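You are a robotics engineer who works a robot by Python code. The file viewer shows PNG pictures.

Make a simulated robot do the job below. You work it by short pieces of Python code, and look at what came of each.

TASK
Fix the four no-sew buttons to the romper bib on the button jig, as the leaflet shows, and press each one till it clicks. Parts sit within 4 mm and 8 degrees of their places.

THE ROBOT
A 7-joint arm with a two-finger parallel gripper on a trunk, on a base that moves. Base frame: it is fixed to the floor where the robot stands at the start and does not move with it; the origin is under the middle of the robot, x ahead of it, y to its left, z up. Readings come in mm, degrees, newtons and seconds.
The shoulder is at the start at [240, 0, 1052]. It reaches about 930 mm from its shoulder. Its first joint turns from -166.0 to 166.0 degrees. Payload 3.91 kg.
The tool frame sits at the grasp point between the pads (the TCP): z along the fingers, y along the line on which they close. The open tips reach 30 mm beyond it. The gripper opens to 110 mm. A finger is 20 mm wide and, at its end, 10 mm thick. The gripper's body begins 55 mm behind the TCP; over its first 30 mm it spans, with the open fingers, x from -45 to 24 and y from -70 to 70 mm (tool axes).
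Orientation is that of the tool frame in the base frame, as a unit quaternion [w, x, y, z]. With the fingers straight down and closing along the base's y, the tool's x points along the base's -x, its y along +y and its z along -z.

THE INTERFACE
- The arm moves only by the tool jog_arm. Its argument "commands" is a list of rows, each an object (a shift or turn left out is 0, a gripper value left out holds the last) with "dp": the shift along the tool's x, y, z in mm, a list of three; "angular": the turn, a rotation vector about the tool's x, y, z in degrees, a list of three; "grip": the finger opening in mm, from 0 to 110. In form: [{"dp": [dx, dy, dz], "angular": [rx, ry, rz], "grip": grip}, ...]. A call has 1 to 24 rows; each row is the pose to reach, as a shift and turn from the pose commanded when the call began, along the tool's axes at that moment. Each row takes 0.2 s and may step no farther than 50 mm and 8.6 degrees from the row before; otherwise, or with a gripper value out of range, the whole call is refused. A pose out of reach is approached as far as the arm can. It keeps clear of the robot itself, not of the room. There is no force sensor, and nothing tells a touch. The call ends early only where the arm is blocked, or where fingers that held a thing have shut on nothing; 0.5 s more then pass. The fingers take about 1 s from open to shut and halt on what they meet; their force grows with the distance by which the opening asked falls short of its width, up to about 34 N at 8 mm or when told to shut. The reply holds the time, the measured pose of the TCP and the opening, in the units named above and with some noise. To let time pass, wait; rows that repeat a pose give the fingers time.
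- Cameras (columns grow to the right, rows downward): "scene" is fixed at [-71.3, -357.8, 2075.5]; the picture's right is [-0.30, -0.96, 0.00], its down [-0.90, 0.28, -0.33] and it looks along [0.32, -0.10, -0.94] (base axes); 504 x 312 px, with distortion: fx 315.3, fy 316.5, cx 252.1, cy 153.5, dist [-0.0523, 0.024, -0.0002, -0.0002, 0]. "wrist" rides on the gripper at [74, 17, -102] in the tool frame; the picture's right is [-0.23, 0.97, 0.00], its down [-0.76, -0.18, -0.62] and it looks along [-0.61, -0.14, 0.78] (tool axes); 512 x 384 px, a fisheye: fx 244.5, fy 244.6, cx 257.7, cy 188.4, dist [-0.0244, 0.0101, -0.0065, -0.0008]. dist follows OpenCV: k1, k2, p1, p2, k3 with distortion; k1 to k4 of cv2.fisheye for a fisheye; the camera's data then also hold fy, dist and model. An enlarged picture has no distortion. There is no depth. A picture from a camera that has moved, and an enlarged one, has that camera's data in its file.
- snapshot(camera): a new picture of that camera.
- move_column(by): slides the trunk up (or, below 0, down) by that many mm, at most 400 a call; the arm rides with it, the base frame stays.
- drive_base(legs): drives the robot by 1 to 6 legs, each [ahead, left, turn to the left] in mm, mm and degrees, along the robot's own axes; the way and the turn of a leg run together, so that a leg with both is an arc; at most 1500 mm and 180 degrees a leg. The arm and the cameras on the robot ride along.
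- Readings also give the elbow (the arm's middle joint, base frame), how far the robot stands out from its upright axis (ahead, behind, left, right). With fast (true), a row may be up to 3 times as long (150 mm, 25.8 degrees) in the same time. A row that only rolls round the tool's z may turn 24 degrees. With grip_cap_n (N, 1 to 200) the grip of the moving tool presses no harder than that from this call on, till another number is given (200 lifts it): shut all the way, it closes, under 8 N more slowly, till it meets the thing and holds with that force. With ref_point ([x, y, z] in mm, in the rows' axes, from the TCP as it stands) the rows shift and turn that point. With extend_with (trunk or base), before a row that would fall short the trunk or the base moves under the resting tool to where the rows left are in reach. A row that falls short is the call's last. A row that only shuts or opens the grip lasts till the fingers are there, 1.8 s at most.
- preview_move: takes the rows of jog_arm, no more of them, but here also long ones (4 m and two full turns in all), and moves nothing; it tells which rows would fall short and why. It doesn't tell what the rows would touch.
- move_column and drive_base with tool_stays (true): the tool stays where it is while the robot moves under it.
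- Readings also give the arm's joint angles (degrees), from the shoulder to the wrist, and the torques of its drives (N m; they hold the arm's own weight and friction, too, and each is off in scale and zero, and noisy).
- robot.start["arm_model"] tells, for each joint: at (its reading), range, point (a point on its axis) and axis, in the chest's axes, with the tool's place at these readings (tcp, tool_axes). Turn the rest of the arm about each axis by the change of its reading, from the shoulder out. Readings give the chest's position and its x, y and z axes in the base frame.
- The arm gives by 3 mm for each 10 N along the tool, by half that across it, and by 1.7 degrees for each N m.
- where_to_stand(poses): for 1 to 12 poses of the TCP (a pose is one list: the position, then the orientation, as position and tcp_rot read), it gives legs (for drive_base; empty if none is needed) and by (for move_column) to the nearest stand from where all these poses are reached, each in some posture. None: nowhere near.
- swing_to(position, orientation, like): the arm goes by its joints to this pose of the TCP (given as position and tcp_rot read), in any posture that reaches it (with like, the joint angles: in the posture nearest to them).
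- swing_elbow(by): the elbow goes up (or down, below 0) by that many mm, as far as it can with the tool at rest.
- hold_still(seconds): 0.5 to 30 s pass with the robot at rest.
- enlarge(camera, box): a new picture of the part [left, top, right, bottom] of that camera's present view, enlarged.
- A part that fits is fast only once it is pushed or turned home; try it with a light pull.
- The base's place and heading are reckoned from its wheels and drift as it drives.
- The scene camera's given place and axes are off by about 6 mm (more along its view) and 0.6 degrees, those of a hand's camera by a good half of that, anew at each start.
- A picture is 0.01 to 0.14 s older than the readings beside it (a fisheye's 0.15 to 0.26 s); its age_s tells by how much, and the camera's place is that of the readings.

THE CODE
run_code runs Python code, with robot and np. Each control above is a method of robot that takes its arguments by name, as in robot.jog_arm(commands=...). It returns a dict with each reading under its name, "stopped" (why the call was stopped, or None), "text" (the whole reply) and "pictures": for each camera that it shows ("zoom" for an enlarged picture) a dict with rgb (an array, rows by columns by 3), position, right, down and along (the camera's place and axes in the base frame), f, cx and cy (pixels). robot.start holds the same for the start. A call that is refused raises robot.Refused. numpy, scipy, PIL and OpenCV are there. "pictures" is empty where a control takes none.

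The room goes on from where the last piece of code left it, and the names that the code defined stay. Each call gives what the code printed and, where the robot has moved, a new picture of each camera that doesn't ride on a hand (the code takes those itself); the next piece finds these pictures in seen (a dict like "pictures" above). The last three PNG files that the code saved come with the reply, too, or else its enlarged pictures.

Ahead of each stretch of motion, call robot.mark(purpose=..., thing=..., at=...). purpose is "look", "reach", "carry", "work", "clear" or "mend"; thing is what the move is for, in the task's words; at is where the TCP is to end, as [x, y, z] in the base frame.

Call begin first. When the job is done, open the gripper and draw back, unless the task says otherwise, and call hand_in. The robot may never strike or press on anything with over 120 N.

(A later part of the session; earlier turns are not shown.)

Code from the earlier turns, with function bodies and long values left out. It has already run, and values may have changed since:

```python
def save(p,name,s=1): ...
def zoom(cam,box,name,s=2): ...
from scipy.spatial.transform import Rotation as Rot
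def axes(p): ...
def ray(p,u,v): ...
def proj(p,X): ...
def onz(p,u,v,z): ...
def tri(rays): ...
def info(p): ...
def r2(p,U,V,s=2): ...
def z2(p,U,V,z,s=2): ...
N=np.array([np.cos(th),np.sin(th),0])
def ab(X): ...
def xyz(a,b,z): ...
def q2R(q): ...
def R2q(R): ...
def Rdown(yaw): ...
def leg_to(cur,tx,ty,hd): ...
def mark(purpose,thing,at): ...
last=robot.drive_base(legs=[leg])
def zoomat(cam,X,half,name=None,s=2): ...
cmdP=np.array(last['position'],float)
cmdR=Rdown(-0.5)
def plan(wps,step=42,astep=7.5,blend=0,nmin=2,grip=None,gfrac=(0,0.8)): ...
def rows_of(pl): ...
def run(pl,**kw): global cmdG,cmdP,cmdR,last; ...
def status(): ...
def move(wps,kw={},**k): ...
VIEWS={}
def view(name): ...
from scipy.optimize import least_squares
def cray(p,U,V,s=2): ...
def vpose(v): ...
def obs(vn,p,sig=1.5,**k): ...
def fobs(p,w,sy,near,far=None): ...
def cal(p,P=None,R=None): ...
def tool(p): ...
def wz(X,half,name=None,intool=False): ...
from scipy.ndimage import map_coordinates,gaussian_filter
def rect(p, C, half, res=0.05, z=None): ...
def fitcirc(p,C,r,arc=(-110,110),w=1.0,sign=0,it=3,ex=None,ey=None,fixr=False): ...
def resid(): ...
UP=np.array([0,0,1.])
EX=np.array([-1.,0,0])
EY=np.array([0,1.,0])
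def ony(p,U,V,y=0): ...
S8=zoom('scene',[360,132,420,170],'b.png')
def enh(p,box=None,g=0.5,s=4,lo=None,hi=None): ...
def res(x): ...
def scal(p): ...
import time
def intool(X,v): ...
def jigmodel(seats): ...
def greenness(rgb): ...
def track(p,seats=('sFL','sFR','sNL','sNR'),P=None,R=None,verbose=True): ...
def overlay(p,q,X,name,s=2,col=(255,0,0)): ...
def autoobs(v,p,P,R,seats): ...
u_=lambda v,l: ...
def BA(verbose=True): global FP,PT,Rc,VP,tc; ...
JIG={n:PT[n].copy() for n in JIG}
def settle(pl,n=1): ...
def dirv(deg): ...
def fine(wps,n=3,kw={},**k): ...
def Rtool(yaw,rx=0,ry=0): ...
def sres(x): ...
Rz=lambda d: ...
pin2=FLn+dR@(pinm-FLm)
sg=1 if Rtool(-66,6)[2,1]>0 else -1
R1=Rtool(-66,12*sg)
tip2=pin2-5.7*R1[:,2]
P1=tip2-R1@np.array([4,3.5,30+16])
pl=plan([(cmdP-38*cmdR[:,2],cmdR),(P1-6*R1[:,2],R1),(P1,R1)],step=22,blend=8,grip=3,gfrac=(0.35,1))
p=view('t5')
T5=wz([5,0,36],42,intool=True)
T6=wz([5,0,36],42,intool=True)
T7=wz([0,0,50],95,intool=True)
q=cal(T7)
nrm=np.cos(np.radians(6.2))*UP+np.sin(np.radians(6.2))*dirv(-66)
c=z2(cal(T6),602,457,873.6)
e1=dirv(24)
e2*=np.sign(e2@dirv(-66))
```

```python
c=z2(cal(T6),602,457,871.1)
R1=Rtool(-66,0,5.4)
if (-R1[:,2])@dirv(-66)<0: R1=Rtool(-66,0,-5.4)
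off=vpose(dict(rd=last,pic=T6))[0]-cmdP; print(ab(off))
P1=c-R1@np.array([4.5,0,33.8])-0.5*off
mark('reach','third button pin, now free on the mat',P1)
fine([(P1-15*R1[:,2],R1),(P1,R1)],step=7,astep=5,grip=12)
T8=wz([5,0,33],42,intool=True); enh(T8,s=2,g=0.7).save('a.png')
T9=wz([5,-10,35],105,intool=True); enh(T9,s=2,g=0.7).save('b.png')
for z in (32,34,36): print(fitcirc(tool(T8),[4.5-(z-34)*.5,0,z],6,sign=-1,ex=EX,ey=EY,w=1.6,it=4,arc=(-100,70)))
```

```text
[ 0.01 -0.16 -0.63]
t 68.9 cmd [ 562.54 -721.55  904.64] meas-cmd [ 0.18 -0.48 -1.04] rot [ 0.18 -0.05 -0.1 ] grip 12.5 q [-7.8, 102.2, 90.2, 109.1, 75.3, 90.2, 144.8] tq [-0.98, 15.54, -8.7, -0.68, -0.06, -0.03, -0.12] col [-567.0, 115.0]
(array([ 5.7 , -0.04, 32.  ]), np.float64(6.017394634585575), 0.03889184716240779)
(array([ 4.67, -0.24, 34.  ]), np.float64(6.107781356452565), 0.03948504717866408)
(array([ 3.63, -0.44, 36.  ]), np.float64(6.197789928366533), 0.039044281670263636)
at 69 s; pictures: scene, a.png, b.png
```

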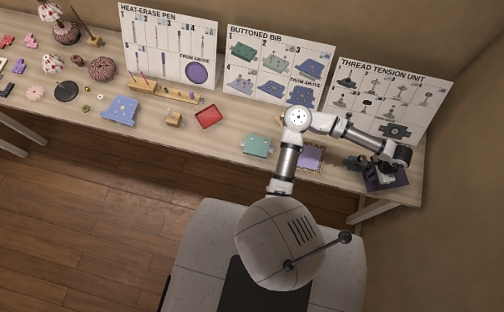

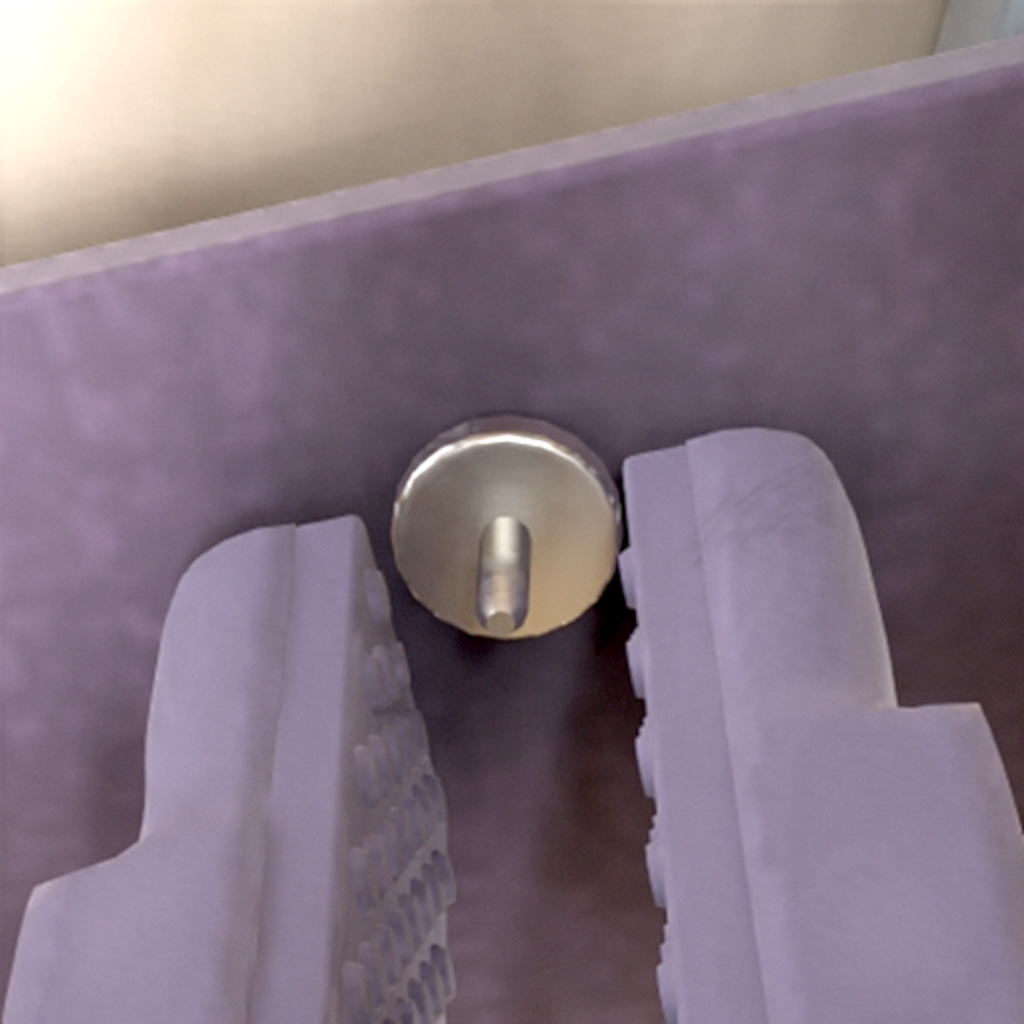

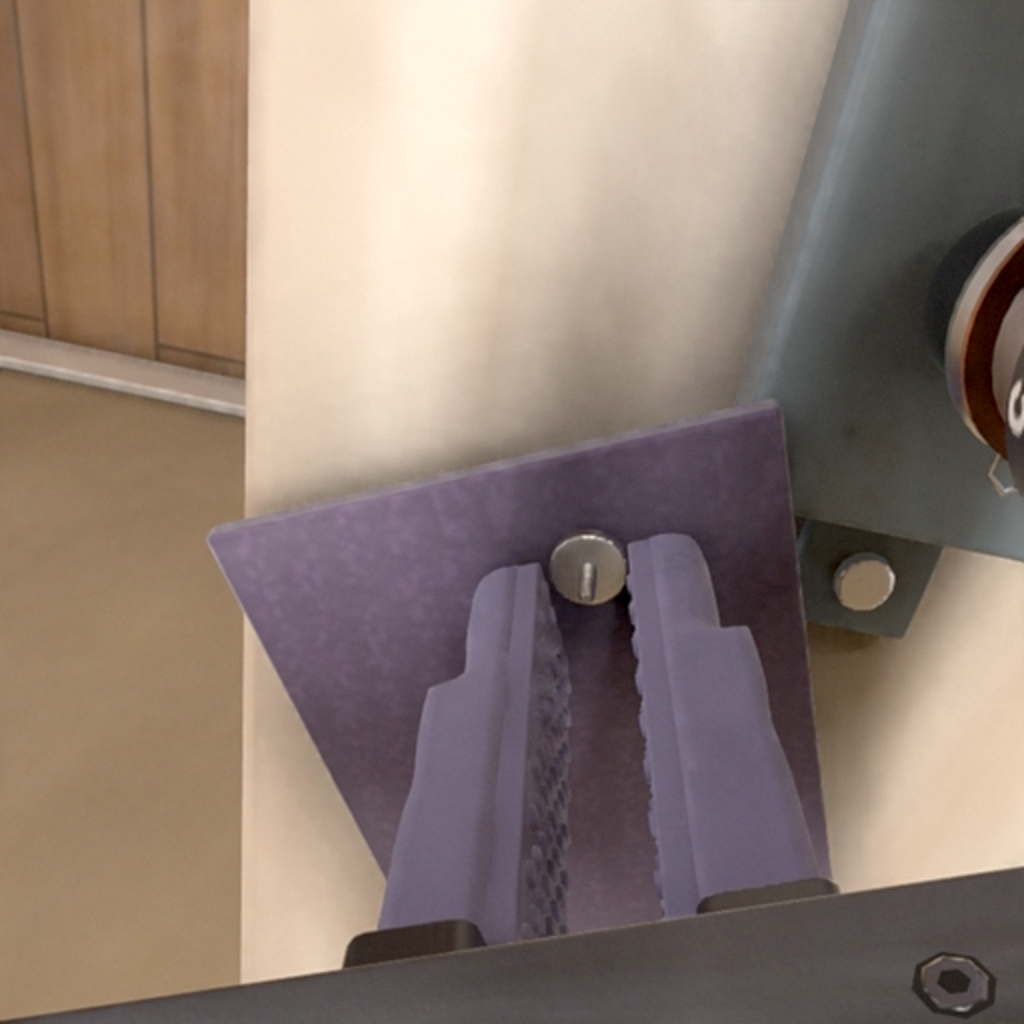

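```python
P1=cmdP+cmdR@np.array([0.8,-0.3,-1.3])
run(settle([(P1,cmdR,None),(P1,cmdR,1.7)],1))
T8=wz([5,0,33],42,intool=True); enh(T8,s=2,g=0.7).save('a.png')
```

```text
t 70.0 cmd [ 561.99 -721.06  906.01] meas-cmd [0.24 0.6  0.59] rot [ 0.11  0.03 -0.1 ] grip 0.7 q [-7.8, 102.3, 90.0, 109.2, 75.1, 90.3, 144.8] tq [-0.79, 15.07, -8.0, -0.67, -0.05, -0.08, -0.13] col [-567.0, 115.0]
at 70 s; pictures: scene, a.png
```

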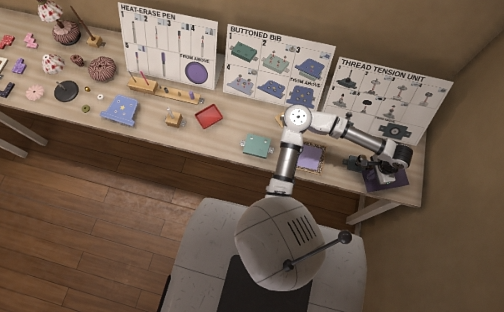

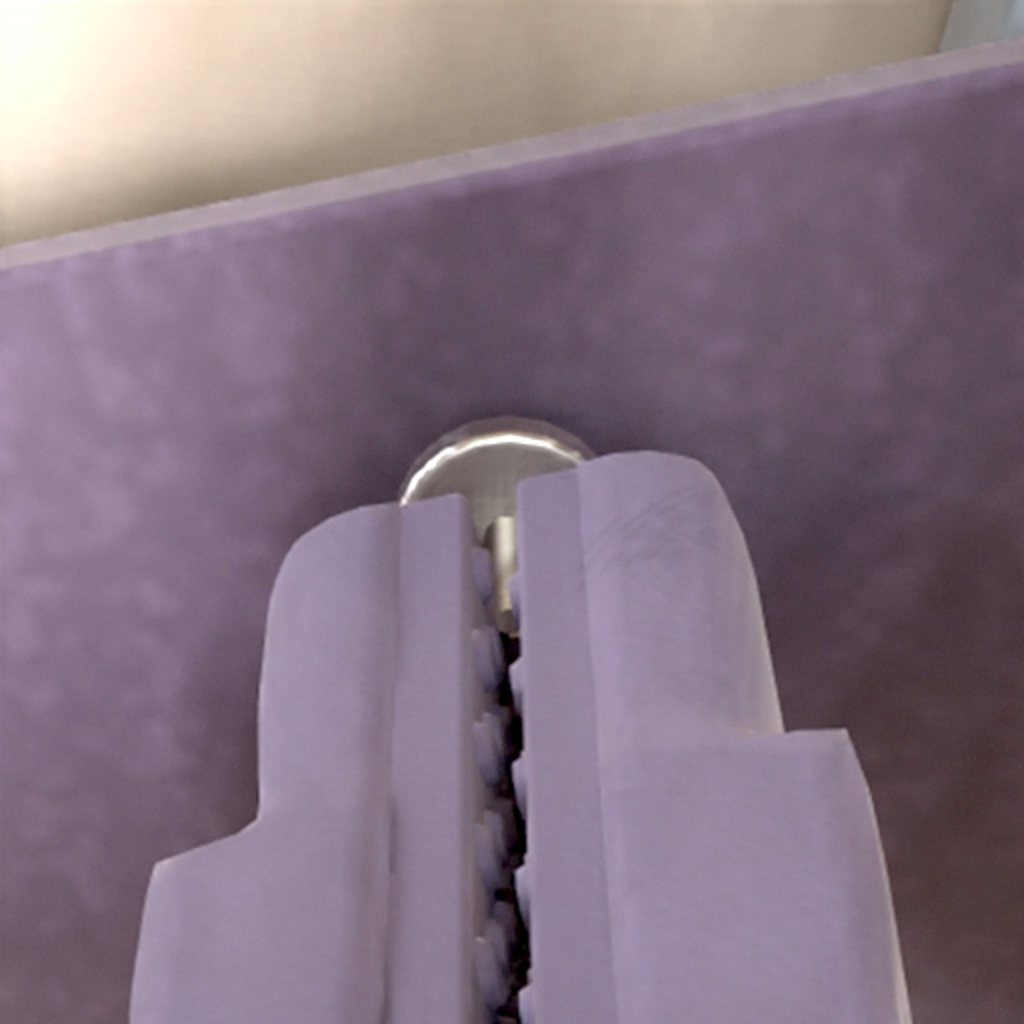

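```python
mark('carry','third button pin to the near left seat',JIG['sNL']+33*UP+5*N)
fine([(cmdP-16*cmdR[:,2],cmdR)],step=8,n=1)
T8=wz([5,0,33],42,intool=True); enh(T8,s=2,g=0.7).save('a.png')
```

```text
t 71.1 cmd [ 562.6  -722.43  921.94] meas-cmd [ 0.26 -0.22 -1.84] rot [ 0.18 -0.05 -0.1 ] grip 1.4 q [-7.8, 103.3, 88.5, 108.5, 73.7, 91.5, 145.0] tq [-1.02, 15.7, -8.26, -1.03, -0.05, 0.11, 0.0] col [-567.0, 115.0]
at 71 s; pictures: scene, a.png
```

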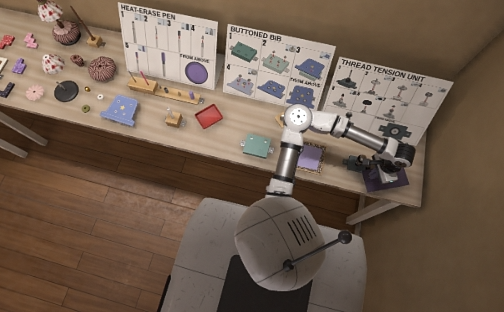

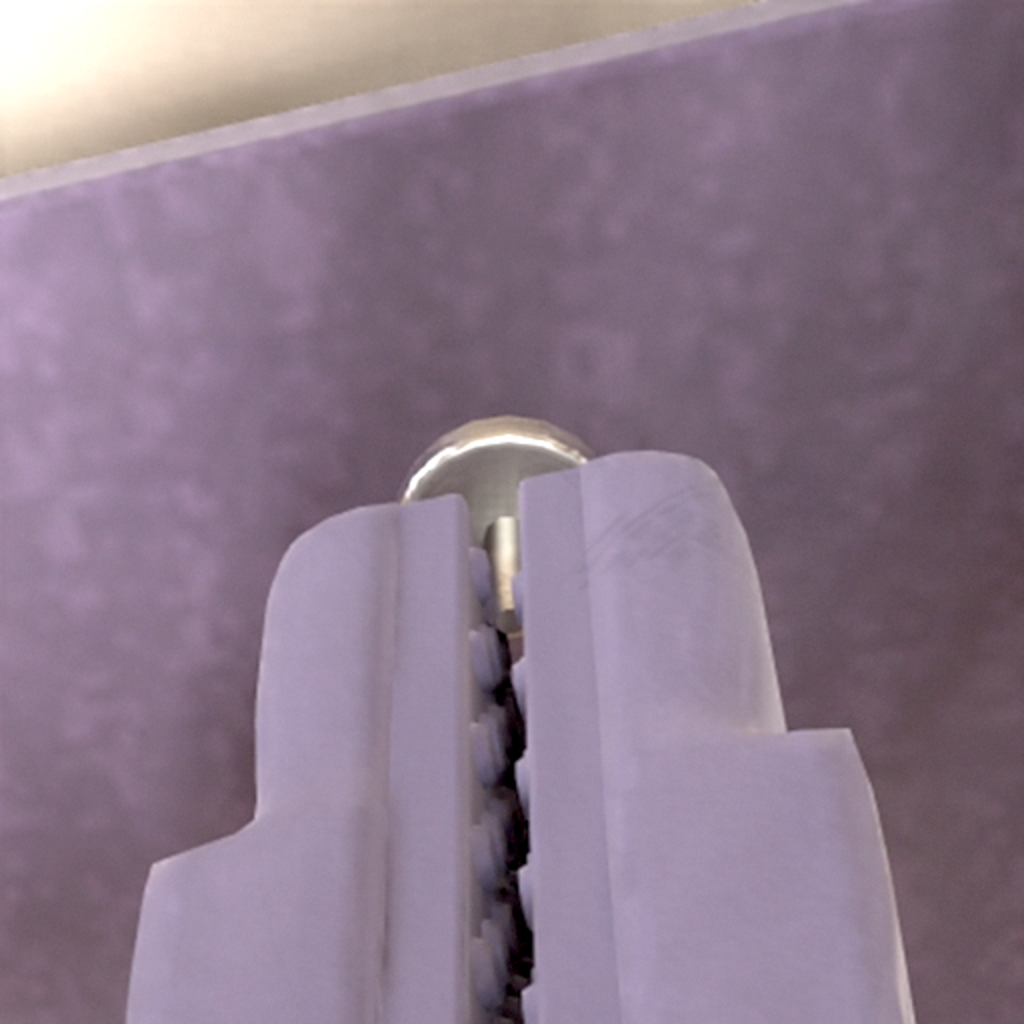

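```python
def track(p,seats=('sFL','sFR','sNL','sNR'),P=None,R=None,verbose=True):
    X,D=jigmodel(seats)
    if P is None: P,R=vpose(dict(rd=last,pic=p))
    gr=gaussian_filter(greenness(p['rgb']),0.8); lum=gaussian_filter(p['rgb'].astype(float).mean(2),0.7)
    x=np.zeros(6); pose=lambda x:(P+x[:3],Rot.from_rotvec(x[3:],degrees=True).as_matrix()@R)
    out=((P+R@tc-X)*D).sum(1)[:160]; side=out>0
    for it,w in enumerate((4,2,0.8,0.6)):
        q=cal(p,*pose(x)); t=np.linspace(-w,w,61)
        uv=proj(q,(X[:,None]+D[:,None]*t[None,:,None]).reshape(-1,3)); sh=(len(X),61)
        G=map_coordinates(gr,[uv[:,1],uv[:,0]],order=3,mode='nearest').reshape(sh); I=map_coordinates(lum,[uv[:,1],uv[:,0]],order=3,mode='nearest').reshape(sh)
        uv=uv.reshape(len(X),61,2); dI=np.gradient(I,axis=1); sc=np.r_[np.where(side[:,None],-dI[:160],-np.gradient(G,axis=1)[:160]),dI[160:]]; k=sc.argmax(1)
        ok=(uv.min((1,2))>2)&(uv.max((1,2))<509)&(k>1)&(k<59)&(G[:,0]>0.015)
        ok[:160]&=np.where(side,(out>15)&(G[:160,-1]>0.01),G[:160,-1]<G[:160,0]-0.03); ok[160:]&=(G[160:,-1]>0.015)&(it>0)
        m=uv[np.arange(len(X)),k][ok]; Xo,Do=X[ok],D[ok]
        c=np.c_[(m[:,0]-p['cx'])/p['f'],(m[:,1]-p['cy'])/p['f'],np.ones(len(m))]
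        def res(x):
            Pp,Rr=pose(x); o=Pp+Rr@tc; d=c@(Rr@Rc).T; Y=o+d*((Xo[:,2]-o[2])/d[:,2])[:,None]
            return np.r_[((Y-Xo)*Do).sum(1)/0.1,x[:3]/3,x[3:]/[.03,.03,.5]]
        s=least_squares(res,x,loss='soft_l1' if it<2 else 'cauchy',f_scale=1.5); x=s.x
    if verbose: print('track n',ok.sum(),'med',round(float(np.median(abs(s.fun))*.1),3),'corr',x,'true-cmd',ab(pose(x)[0]-cmdP))
    return pose(x)
held=z2(tool(T8),506,537,33); print(held)
R1=Rdown(0); tgt=JIG['sNL']-R1@held+9*UP; a0=ab(cmdP)
fine([(xyz(a0[0]-8,a0[1],975),Rdown(-58)),(xyz(560,-640,985),Rdown(-45)),(xyz(568,-260,960),R1),(tgt,R1)],blend=22,step=44)
J3=wz(xyz(575,-248,869),112); P_,R_=track(J3,seats=('sNL','sNR')); print(R_.T@(JIG['sNL']-P_)-held)
overlay(J3,cal(J3,P_,R_),jigmodel(['sFL','sFR','sNL','sNR'])[0],'a.png')
H5=wz([5,0,36],42,intool=True); enh(H5,s=2,g=0.7).save('b.png')
S10=zoom('scene',[345,135,435,200],'c.png');
```

```text
[ 5.19 -0.19 33.  ]
t 75.0 cmd [ 569.02 -230.84  911.23] meas-cmd [-3.07  0.99 -0.83] rot [ 0.03  0.11 -0.15] grip 1.4 q [-93.6, 93.2, 80.2, 132.1, 81.0, 95.2, 140.3] tq [-0.6, 13.09, -7.15, -0.46, 0.0, 0.02, -0.11] col [-567.0, 115.0]
track n 167 med 0.06 corr [ 0.56 -1.13 -0.53 -0.03 -0.1   0.06] true-cmd [-2.37 -0.14 -1.46]
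[-2.37  0.14  7.54]
at 75 s; pictures: scene, a.png, b.png, c.png
```

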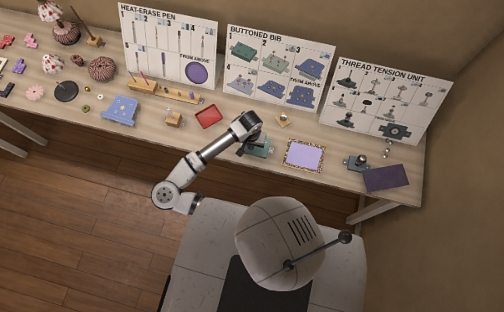

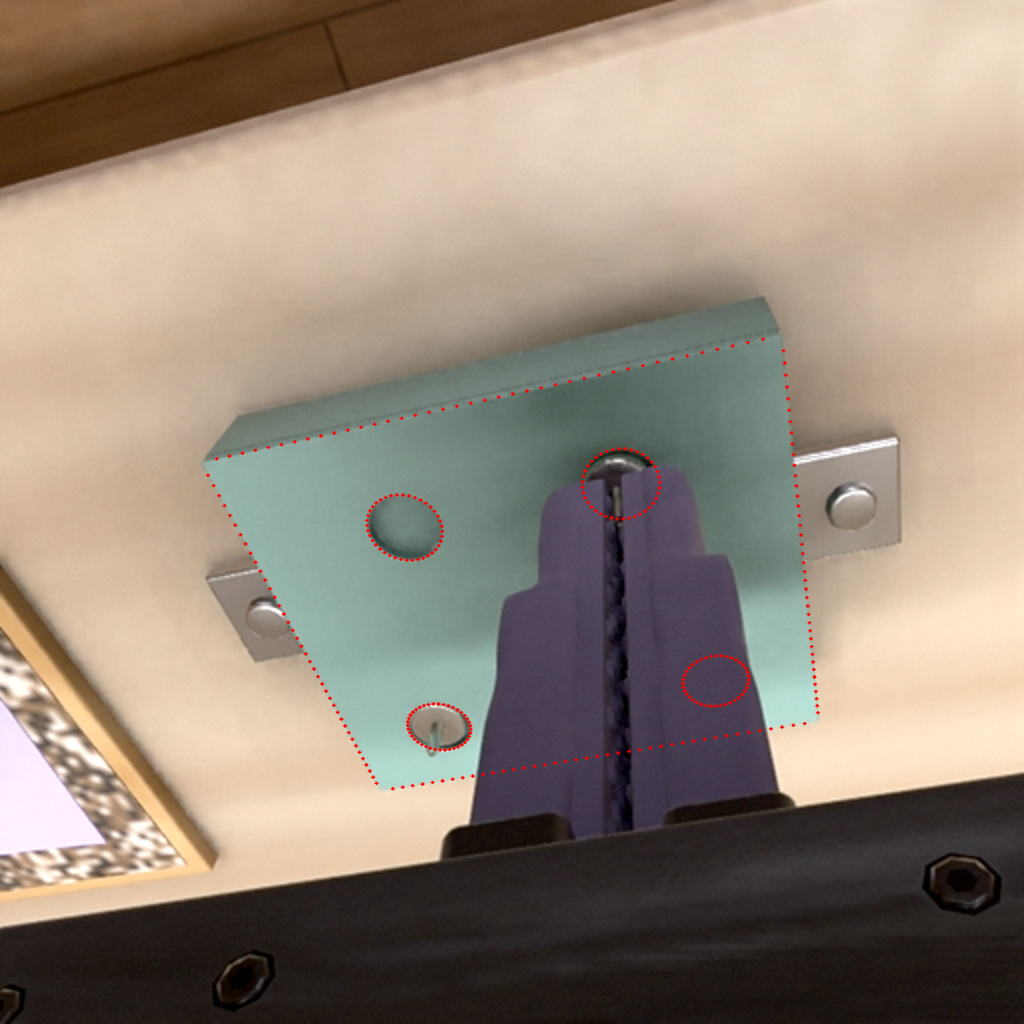

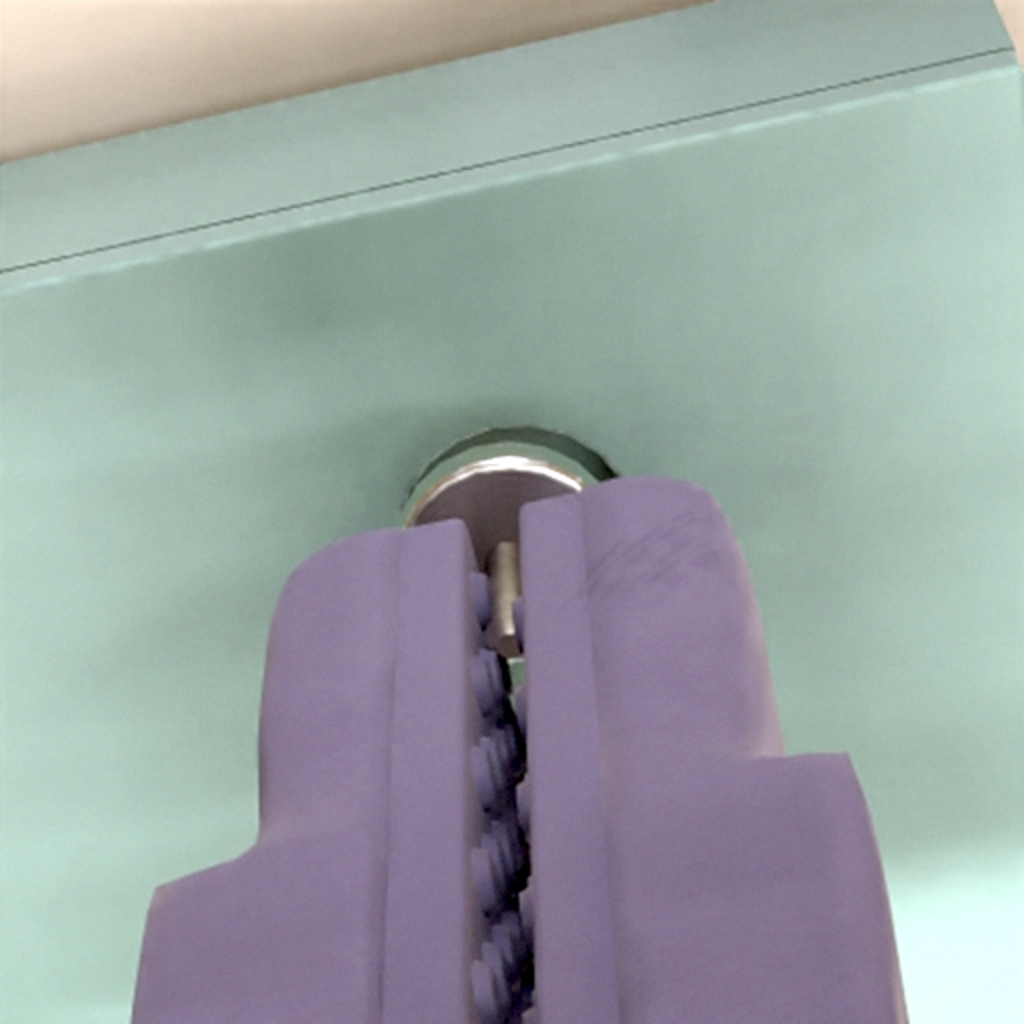

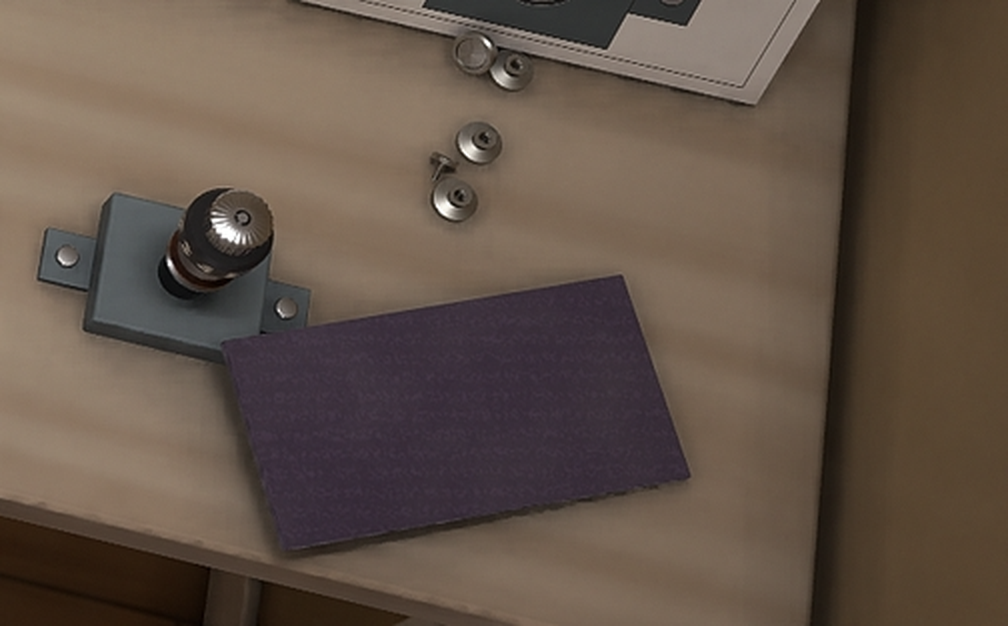

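```python
def seatlook(n,seats):
    global P_,R_,J3
    J3=wz(xyz(575,-250,869),112); P_,R_=track(J3,seats=seats); e=R_.T@(JIG[n]-P_)-held; print('seat-held',e); return e
d=JIG['sNL']-(P_+R_@held)
fine([(cmdP+d+3.3*UP,cmdR)],step=4,n=2)
e=seatlook('sNL',('sNL','sNR'))
if np.hypot(*e[:2])<1.2:
    P1=cmdP+R_@e; run(settle([(P1+h*UP,cmdR,None) for h in (2.8,1.6,0.6,0)],2)); e=seatlook('sNL',('sNL','sNR'))
H5=wz([5,0,36],42,intool=True); enh(H5,s=2,g=0.7).save('b.png')
```

```text
t 76.1 cmd [ 571.38 -230.69  906.99] meas-cmd [-1.1  -0.51 -0.49] rot [-0.08  0.14 -0.15] grip 1.4 q [-93.0, 92.9, 80.9, 131.7, 81.8, 94.9, 140.3] tq [-0.97, 12.79, -7.38, 0.01, -0.07, -0.17, -0.04] col [-567.0, 115.0]
track n 185 med 0.07 corr [ 0.62 -0.29 -0.31 -0.01 -0.08  0.03] true-cmd [-0.68 -0.46 -0.94]
seat-held [1.66 0.29 3.82]
at 76 s; pictures: scene, b.png
```

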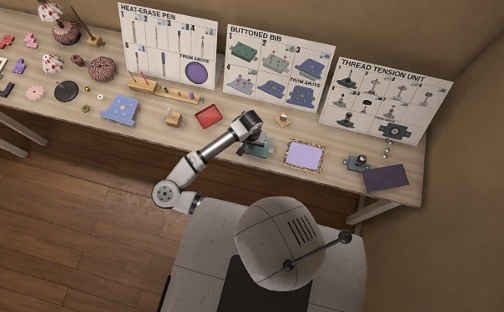

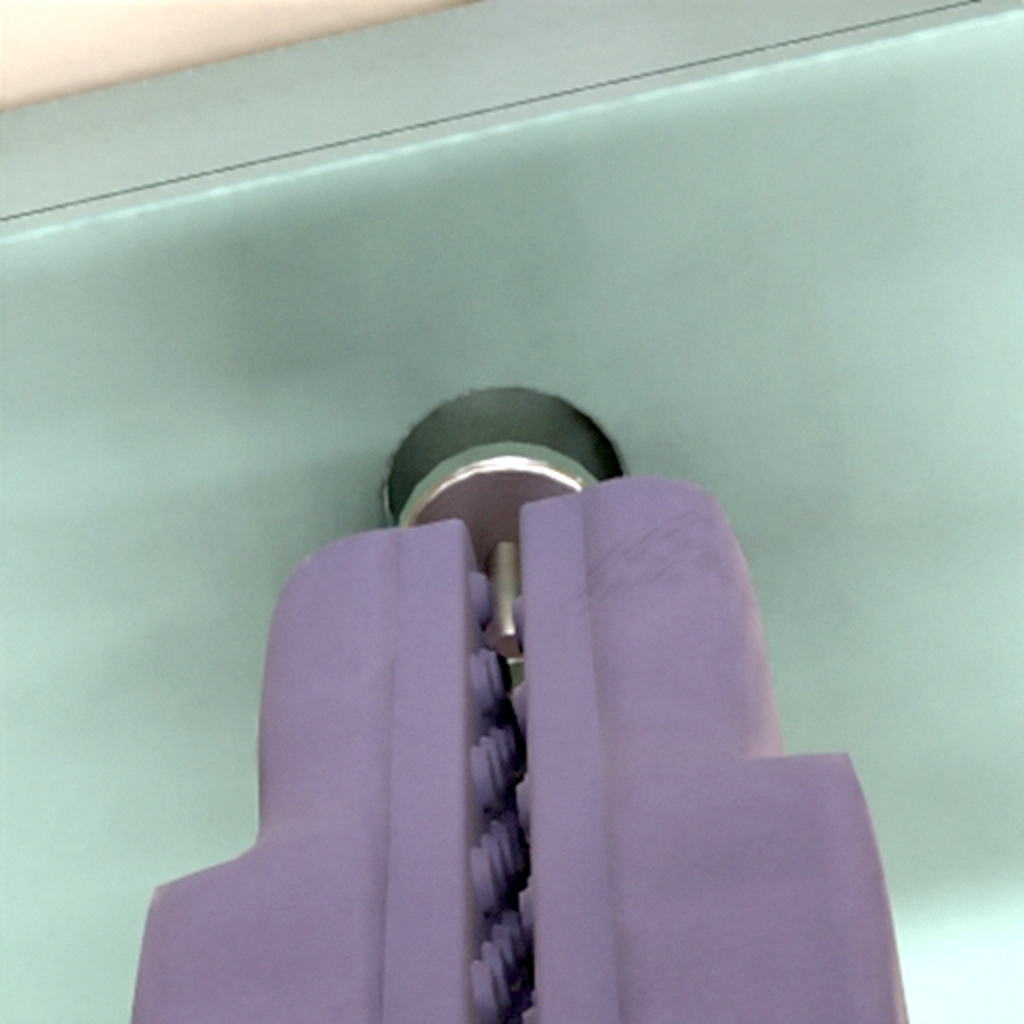

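```python
fine([(cmdP+R_@e+2.9*UP,cmdR)],step=4,n=2)
e=seatlook('sNL',('sNL','sNR'))
if np.hypot(*e[:2])<1.0:
    P1=cmdP+R_@e; run(settle([(P1+h*UP,cmdR,None) for h in (2.4,1.4,0.5,0)],2)); e=seatlook('sNL',('sNL','sNR'))
H5=wz([5,0,36],42,intool=True); enh(H5,s=2,g=0.7).save('b.png')
```

```text
t 77.0 cmd [ 569.72 -230.4   906.08] meas-cmd [-1.29 -0.63 -0.08] rot [-0.08  0.14 -0.15] grip 1.4 q [-93.3, 92.9, 81.0, 131.9, 81.8, 94.9, 140.4] tq [-1.01, 12.78, -7.18, 0.12, -0.05, -0.16, -0.03] col [-567.0, 115.0]
track n 167 med 0.056 corr [ 0.76 -1.08 -1.3  -0.04 -0.15  0.16] true-cmd [-0.47 -0.73 -1.46]
seat-held [0.27 0.23 2.38]
t 78.3 cmd [ 569.45 -230.17  903.7 ] meas-cmd [-1.1   0.61 -0.8 ] rot [-0.08  0.14 -0.15] grip 1.4 q [-93.4, 92.7, 81.4, 132.0, 82.2, 94.7, 140.3] tq [-0.97, 12.68, -6.94, 0.37, 0.02, -0.03, -0.05] col [-567.0, 115.0]
track n 161 med 0.052 corr [ 0.42 -0.66 -1.26  0.   -0.04  0.02] true-cmd [-0.45 -0.31 -1.49]
seat-held [-0.04 -0.41 -0.02]
at 78 s; pictures: scene, b.png
```

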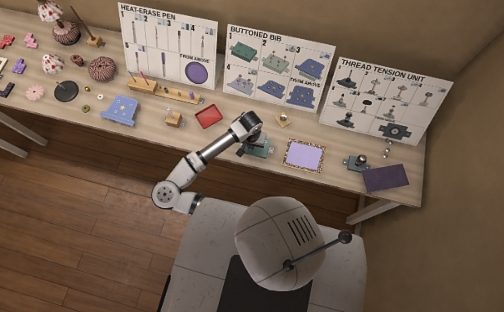

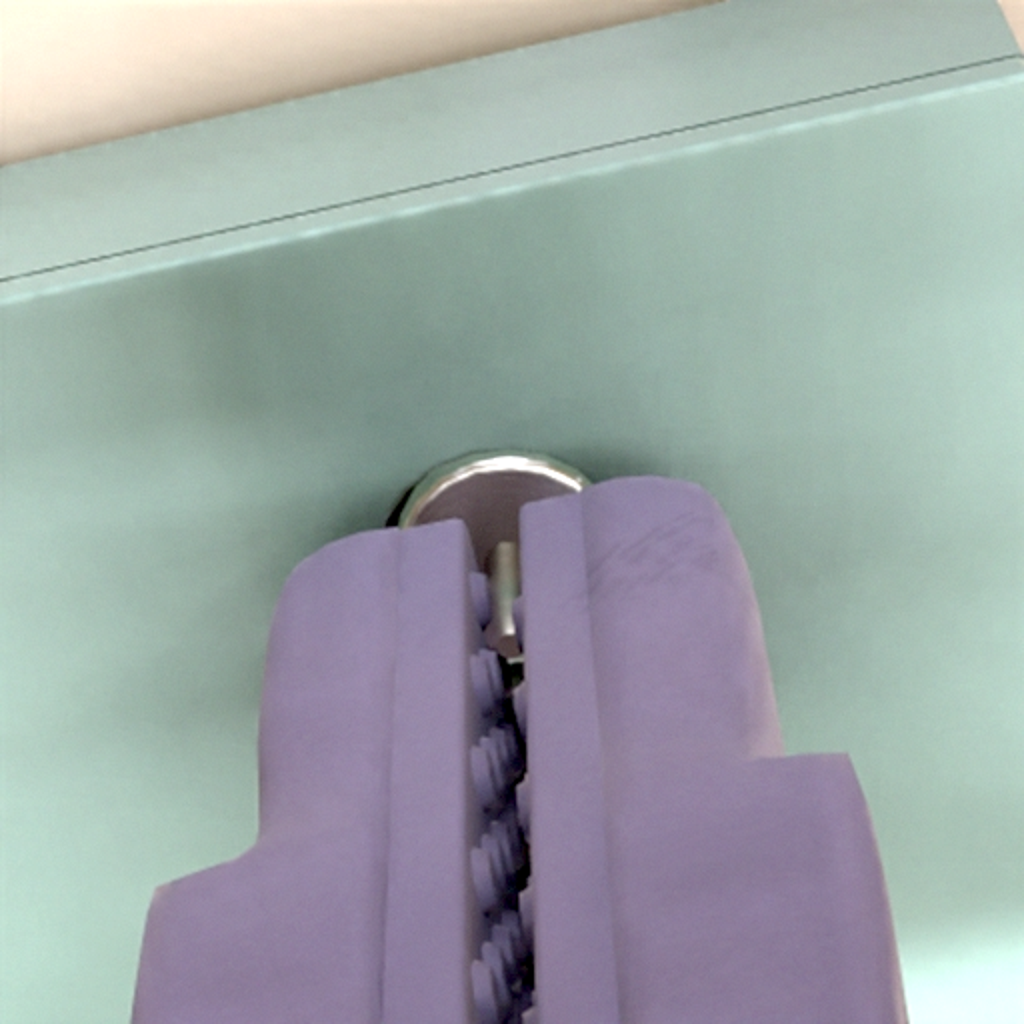

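```python
mark('clear','button pin in the near left seat',cmdP+30*UP)
run([(cmdP,cmdR,12)]+plan([(cmdP+30*UP,cmdR)],step=25))
H5=wz(JIG['sNL'],42); enh(H5,s=2,g=0.7).save('a.png')
MC=[z2(scal(S10),*uv,z) for uv,z in [((222,341),871.5),((283,549),871),((691,477),853.6),((623,274),853.6)]]
print([ab(x) for x in MC])
G=0.42*(MC[0]+MC[1])/2+0.58*(MC[2]+MC[3])/2; d=ab(MC[2]+MC[3]-MC[0]-MC[1]); yaw=np.degrees(np.arctan2(d[1],d[0])); print(ab(G),yaw)
R1=Rtool(yaw,0,5.5)
if (-R1[:,2])@dirv(yaw)<0: R1=Rtool(yaw,0,-5.5); print('neg')
mark('mend','mat, back to its place',G-25*R1[:,2])
fine([(xyz(560,-300,985),Rdown(0)),(xyz(560,-700,1012),Rdown(-52)),(G-125*R1[:,2],R1),(G-52*R1[:,2],R1)],blend=25,step=46,grip=102)
p=view('t6'); save(p,'b.png',2)
T2=wz((MC[2]+MC[3])/2,62); enh(T2,s=2,g=0.7).save('c.png')
```

```text
t 79.7 cmd [ 569.45 -230.17  933.7 ] meas-cmd [-1.38 -1.44 -1.2 ] rot [-0.08  0.14 -0.15] grip 12.4 q [-93.0, 94.7, 77.2, 131.1, 78.0, 96.6, 140.3] tq [-0.69, 12.91, -7.14, -0.73, -0.05, -0.04, -0.03] col [-567.0, 115.0]
[array([ 581.18, -684.39,  871.5 ]), array([ 498.73, -720.34,  871.  ]), array([ 576.42, -888.26,  853.6 ]), array([ 659.73, -852.84,  853.6 ])]
[ 585.26 -799.91  861.01] -65.08504559109011
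t 83.8 cmd [ 587.36 -804.43  912.77] meas-cmd [ 1.07  2.43 -0.97] rot [ 0.23 -0.07 -0.24] grip 102.3 q [5.0, 100.4, 91.0, 91.4, 76.6, 93.3, 148.2] tq [-0.8, 18.01, -8.74, -0.53, -0.09, 0.07, -0.03] col [-567.0, 115.0]
cam in cmd tool [  76.09   16.98 -100.5 ] [[-0.2239, -0.762, -0.6076], [0.9746, -0.1728, -0.1424], [0.0035, -0.6241, 0.7813]]
at 84 s; pictures: scene, a.png, b.png, c.png
```

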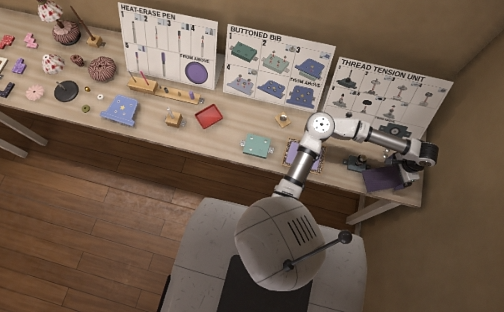

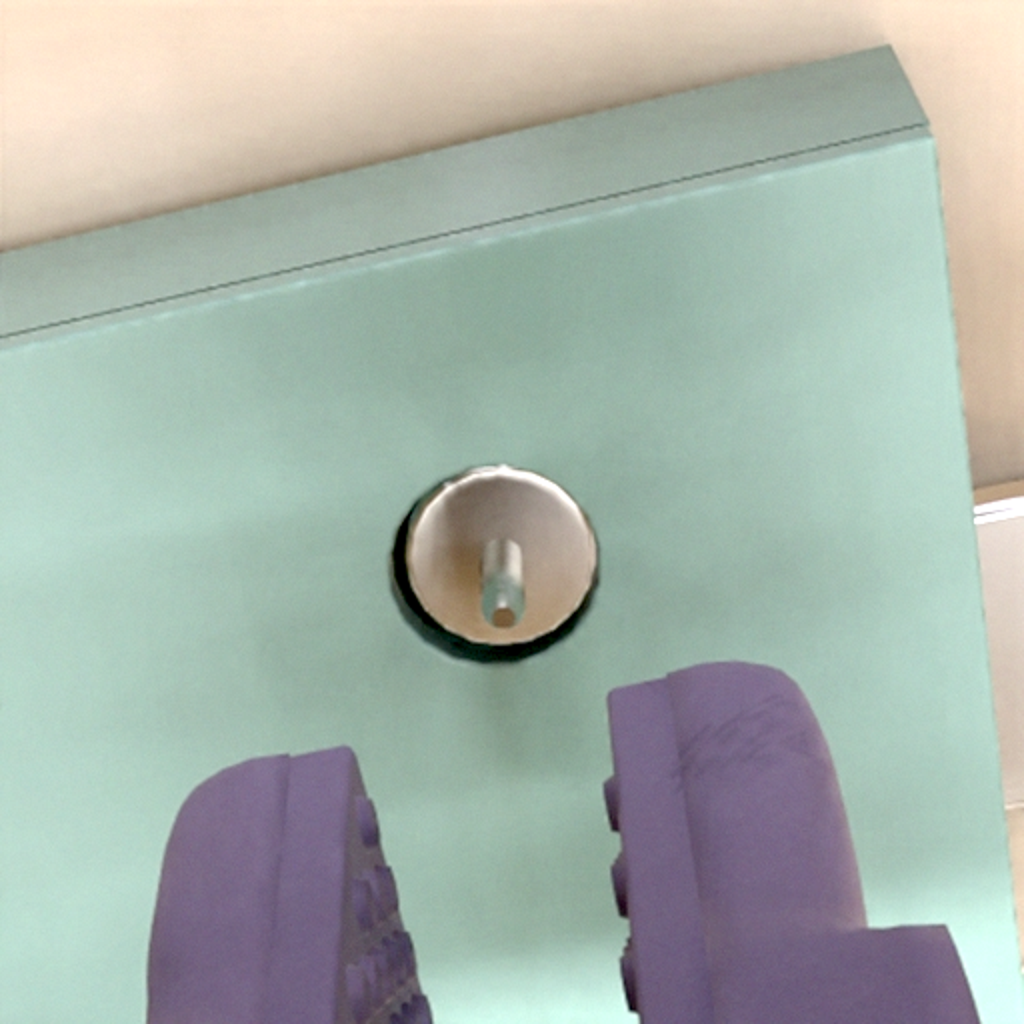

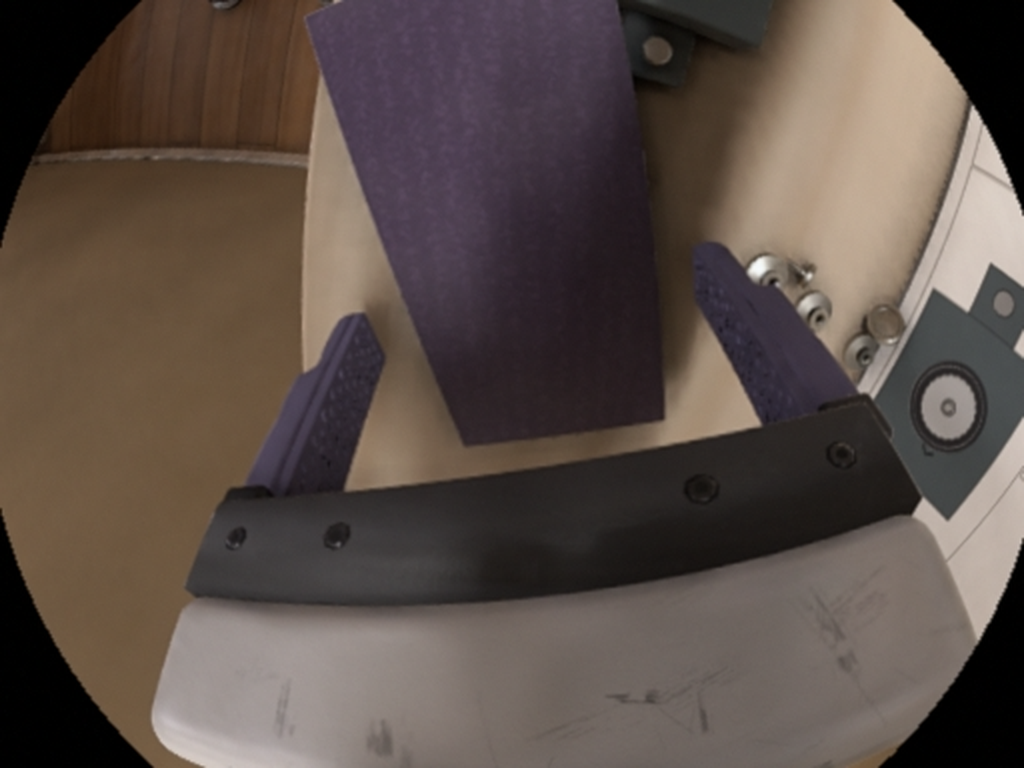

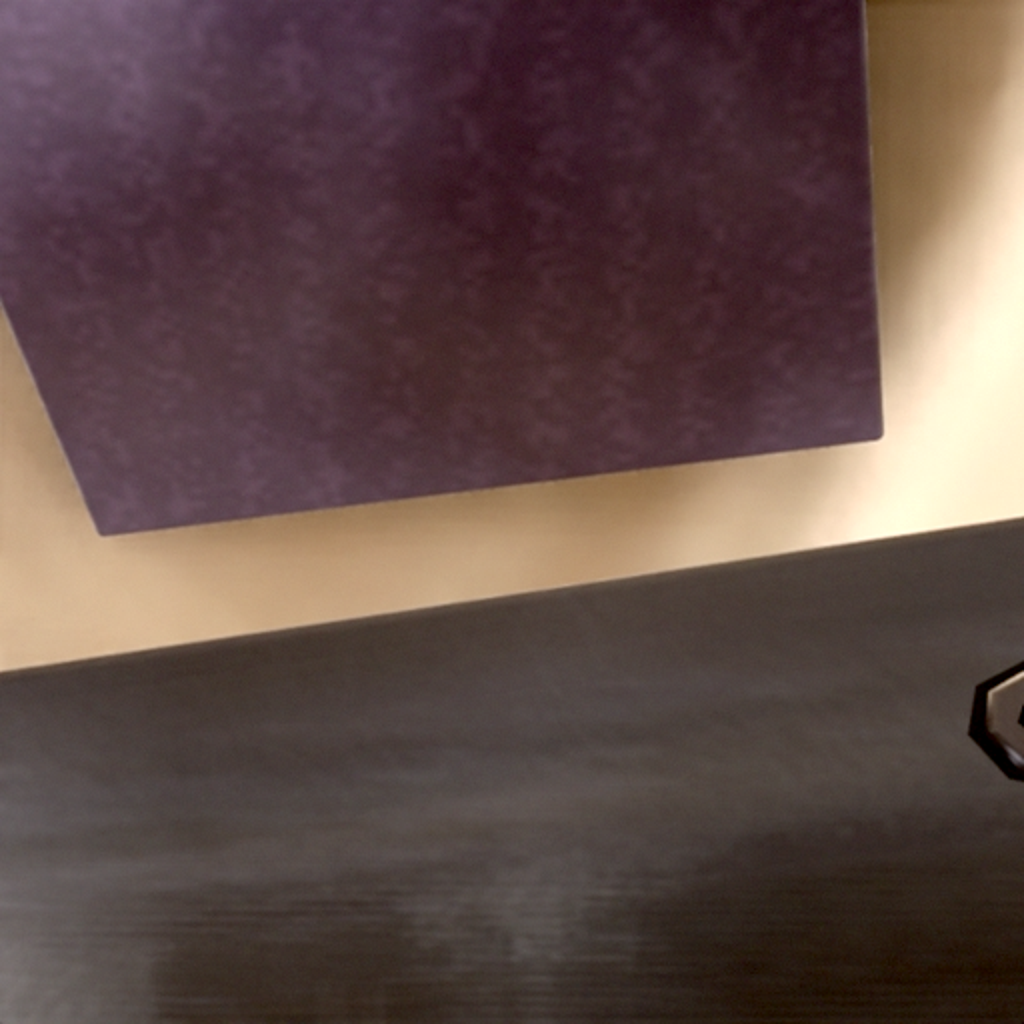

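```python
p=VIEWS['t6']['pic'];Pv,Rv=vpose(VIEWS['t6'])
for n,w,s_ in [('NR',r2(cal(T2),101,536),(691,477)),('FR',r2(cal(T2),884,437),(623,274)),('NL',r2(cal(p),307,17),(283,549))]:
    X,e=tri([w,r2(scal(S10),*s_)]); print(n,ab(X),e,Rv.T@(X-Pv))
for z in (49,51,53): print(z2(tool(T2),101,536,z),z2(tool(T2),884,437,z),z2(tool(p),307,17,z))
```

```text
NR [ 575.92 -887.7   854.57] [0.17126194736100533, 0.1712619473611332] [-77.66 -46.31  50.09]
FR [ 659.17 -852.39  854.71] [0.0753031604821992, 0.0753031604820639] [-80.92  44.05  49.31]
NL [ 499.19 -720.95  869.36] [0.10850941387223895, 0.10850941387223455] [106.46 -45.17  52.85]
[-76.34 -45.91  49.  ] [-80.57  43.91  49.  ] [105.59 -43.79  49.  ]
[-78.36 -46.7   51.  ] [-82.64  44.32  51.  ] [106.01 -44.55  51.  ]
[-80.38 -47.5   53.  ] [-84.72  44.74  53.  ] [106.43 -45.32  53.  ]
at 84 s; pictures: none, as the robot has not moved
```

```python
P1=cmdP+cmdR@np.array([0,0,26.]); R1=Rz(-0.4)@cmdR
run(settle(plan([(P1,R1)],step=12,grip=98),1)+[(P1,R1,87.3)])
p=view('t7'); save(p,'b.png',2)
```

```text
t 86.1 cmd [ 586.31 -802.17  886.89] meas-cmd [-0.97  0.05 -0.29] rot [ 0.1   0.1  -0.24] grip 89.8 q [5.0, 98.6, 92.8, 92.4, 78.5, 91.5, 148.1] tq [-1.5, 18.39, -9.15, 0.01, -0.08, 0.05, -0.01] col [-567.0, 115.0]
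cam in cmd tool [  73.84   16.03 -101.5 ] [[-0.2258, -0.7614, -0.6077], [0.9742, -0.1743, -0.1435], [0.0033, -0.6244, 0.7811]]
at 86 s; pictures: scene, b.png
```

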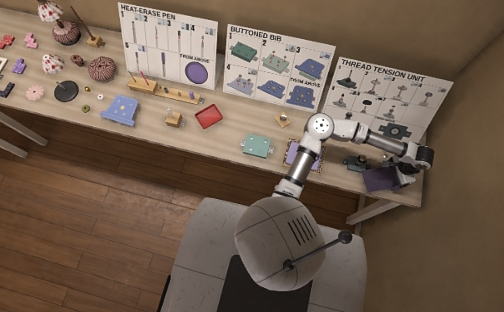

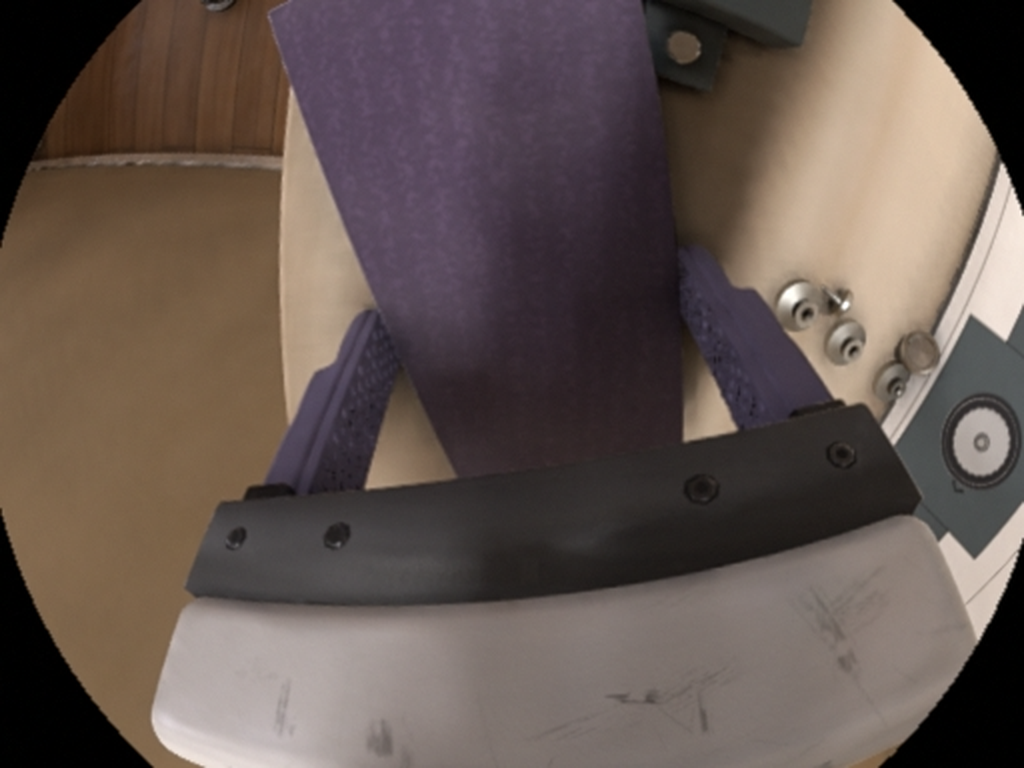

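```python
P1=xyz(641,-863,881.4);R1=Rdown(0)
pl=plan([(cmdP+14*UP,cmdR),(xyz(600,-826,899),Rdown(-55)),(P1+14*UP,R1),(P1,R1)],step=14,astep=7,blend=4)
run(settle(pl,1)+[(P1,R1,99)])
p=view('t8'); save(p,'b.png',2)
AM=robot.start['arm_model']; q0=np.array(AM['at']); AP=np.array(AM['point']);AX=np.array(AM['axis']);AX/=np.linalg.norm(AX,axis=1)[:,None];QR=np.array(AM['range'])
T0=np.array(AM['tcp']);TR0=np.array(AM['tool_axes']).T
def fk(q,rd=None,CP=None,CR=None):
    rd=rd or last
    if CP is None: CP=np.array(rd['chest position']);CR=np.array(rd['chest axes']).T
    R=CR.copy();t=CP.copy();pts=[]
    for i in range(7):
        pts.append(R@AP[i]+t); Ri=Rot.from_rotvec(AX[i]*np.radians(q[i]-q0[i])).as_matrix(); t=t+R@(AP[i]-Ri@AP[i]); R=R@Ri
    return R@T0+t,R@TR0,np.array(pts)
def ik(P,R,q,w=0.02,**k):
    q=np.clip(q,QR[:,0]+1.01,QR[:,1]-1.01)
    def res(x):
        p,r,_=fk(x,**k); return np.r_[p-P,3*Rot.from_matrix(R.T@r).as_rotvec(degrees=True),w*(x-q)]
    s=least_squares(res,q,bounds=(QR[:,0]+1,QR[:,1]-1)); return s.x,np.linalg.norm(s.fun[:6])
print(fk(last['joint angles'])[0]-cmdP)
def Rt(psi,t,roll=0): # wrist leans towards the robot by t; roll 0: camera underneath, 180: on top
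    return Rtool(psi,0,-t)@Rot.from_euler('z',roll,degrees=True).as_matrix()
print(ab(Rt(0,45)[:,2]))
def simpath(pl,q=None,every=4,**k):
    q=np.array(last['joint angles'] if q is None else q,float)
    for i,(P,R,g) in enumerate(pl):
        q,e=ik(P,R,q,**k)
        if i%every==0 or i==len(pl)-1 or e>1: print(i,q.round(0),round(e,1),'elbow',ab(fk(q,**k)[2][3]).round(0))
    return q
for nm,P,R,qi in [('pick up',xyz(677,-781,853),Rt(0,45,180),[20,100,80,110,80,110,-100]),('place down',xyz(560,-775,868),Rt(0,70,0),[20,115,60,110,80,110,80]),('place down -20',xyz(560,-775,868),Rt(-20,70,0),[20,115,60,110,80,110,80]),('pick down',xyz(677,-781,853),Rt(0,40,0),last['joint angles'])]:
    q,e=ik(P-30*R[:,2],R,np.array(qi,float)); print(nm,q,e,ab(fk(q)[2][3]))
```

```text
t 89.6 cmd [ 641.  -863.   881.4] meas-cmd [ 1.05  0.78 -1.  ] rot [ 0.    0.   -0.04] grip 98.3 q [12.7, 98.9, 96.6, 75.7, 79.7, 85.9, 92.1] tq [-1.04, 20.04, -8.09, 0.01, 0.03, -0.1, -0.03] col [-567.0, 115.0]
cam in cmd tool [  74.17   17.95 -100.6 ] [[-0.2264, -0.7618, -0.6069], [0.974, -0.1773, -0.1409], [-0.0003, -0.6231, 0.7822]]
[ 0.86 -0.19 -1.08]
[ 0.71  0.   -0.71]
pick up [   2.75   99.72  102.05  110.48  126.03   94.44 -115.78] 0.009865290453082532 [ 608.52 -443.91 1106.72]
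place down [ 25.84 109.74 120.52 122.58 126.59 114.    32.52] 0.017283225808032845 [ 550.84 -569.66 1157.91]
place down -20 [ 12.5  105.33 117.31 134.96 151.13 108.13  47.24] 0.0207320958327429 [ 590.49 -498.93 1132.77]
pick down [  3.29 106.88 105.74 108.87 116.06  85.88  63.66] 0.012400994089941842 [ 599.26 -446.13 1148.54]
at 90 s; pictures: scene, b.png
```

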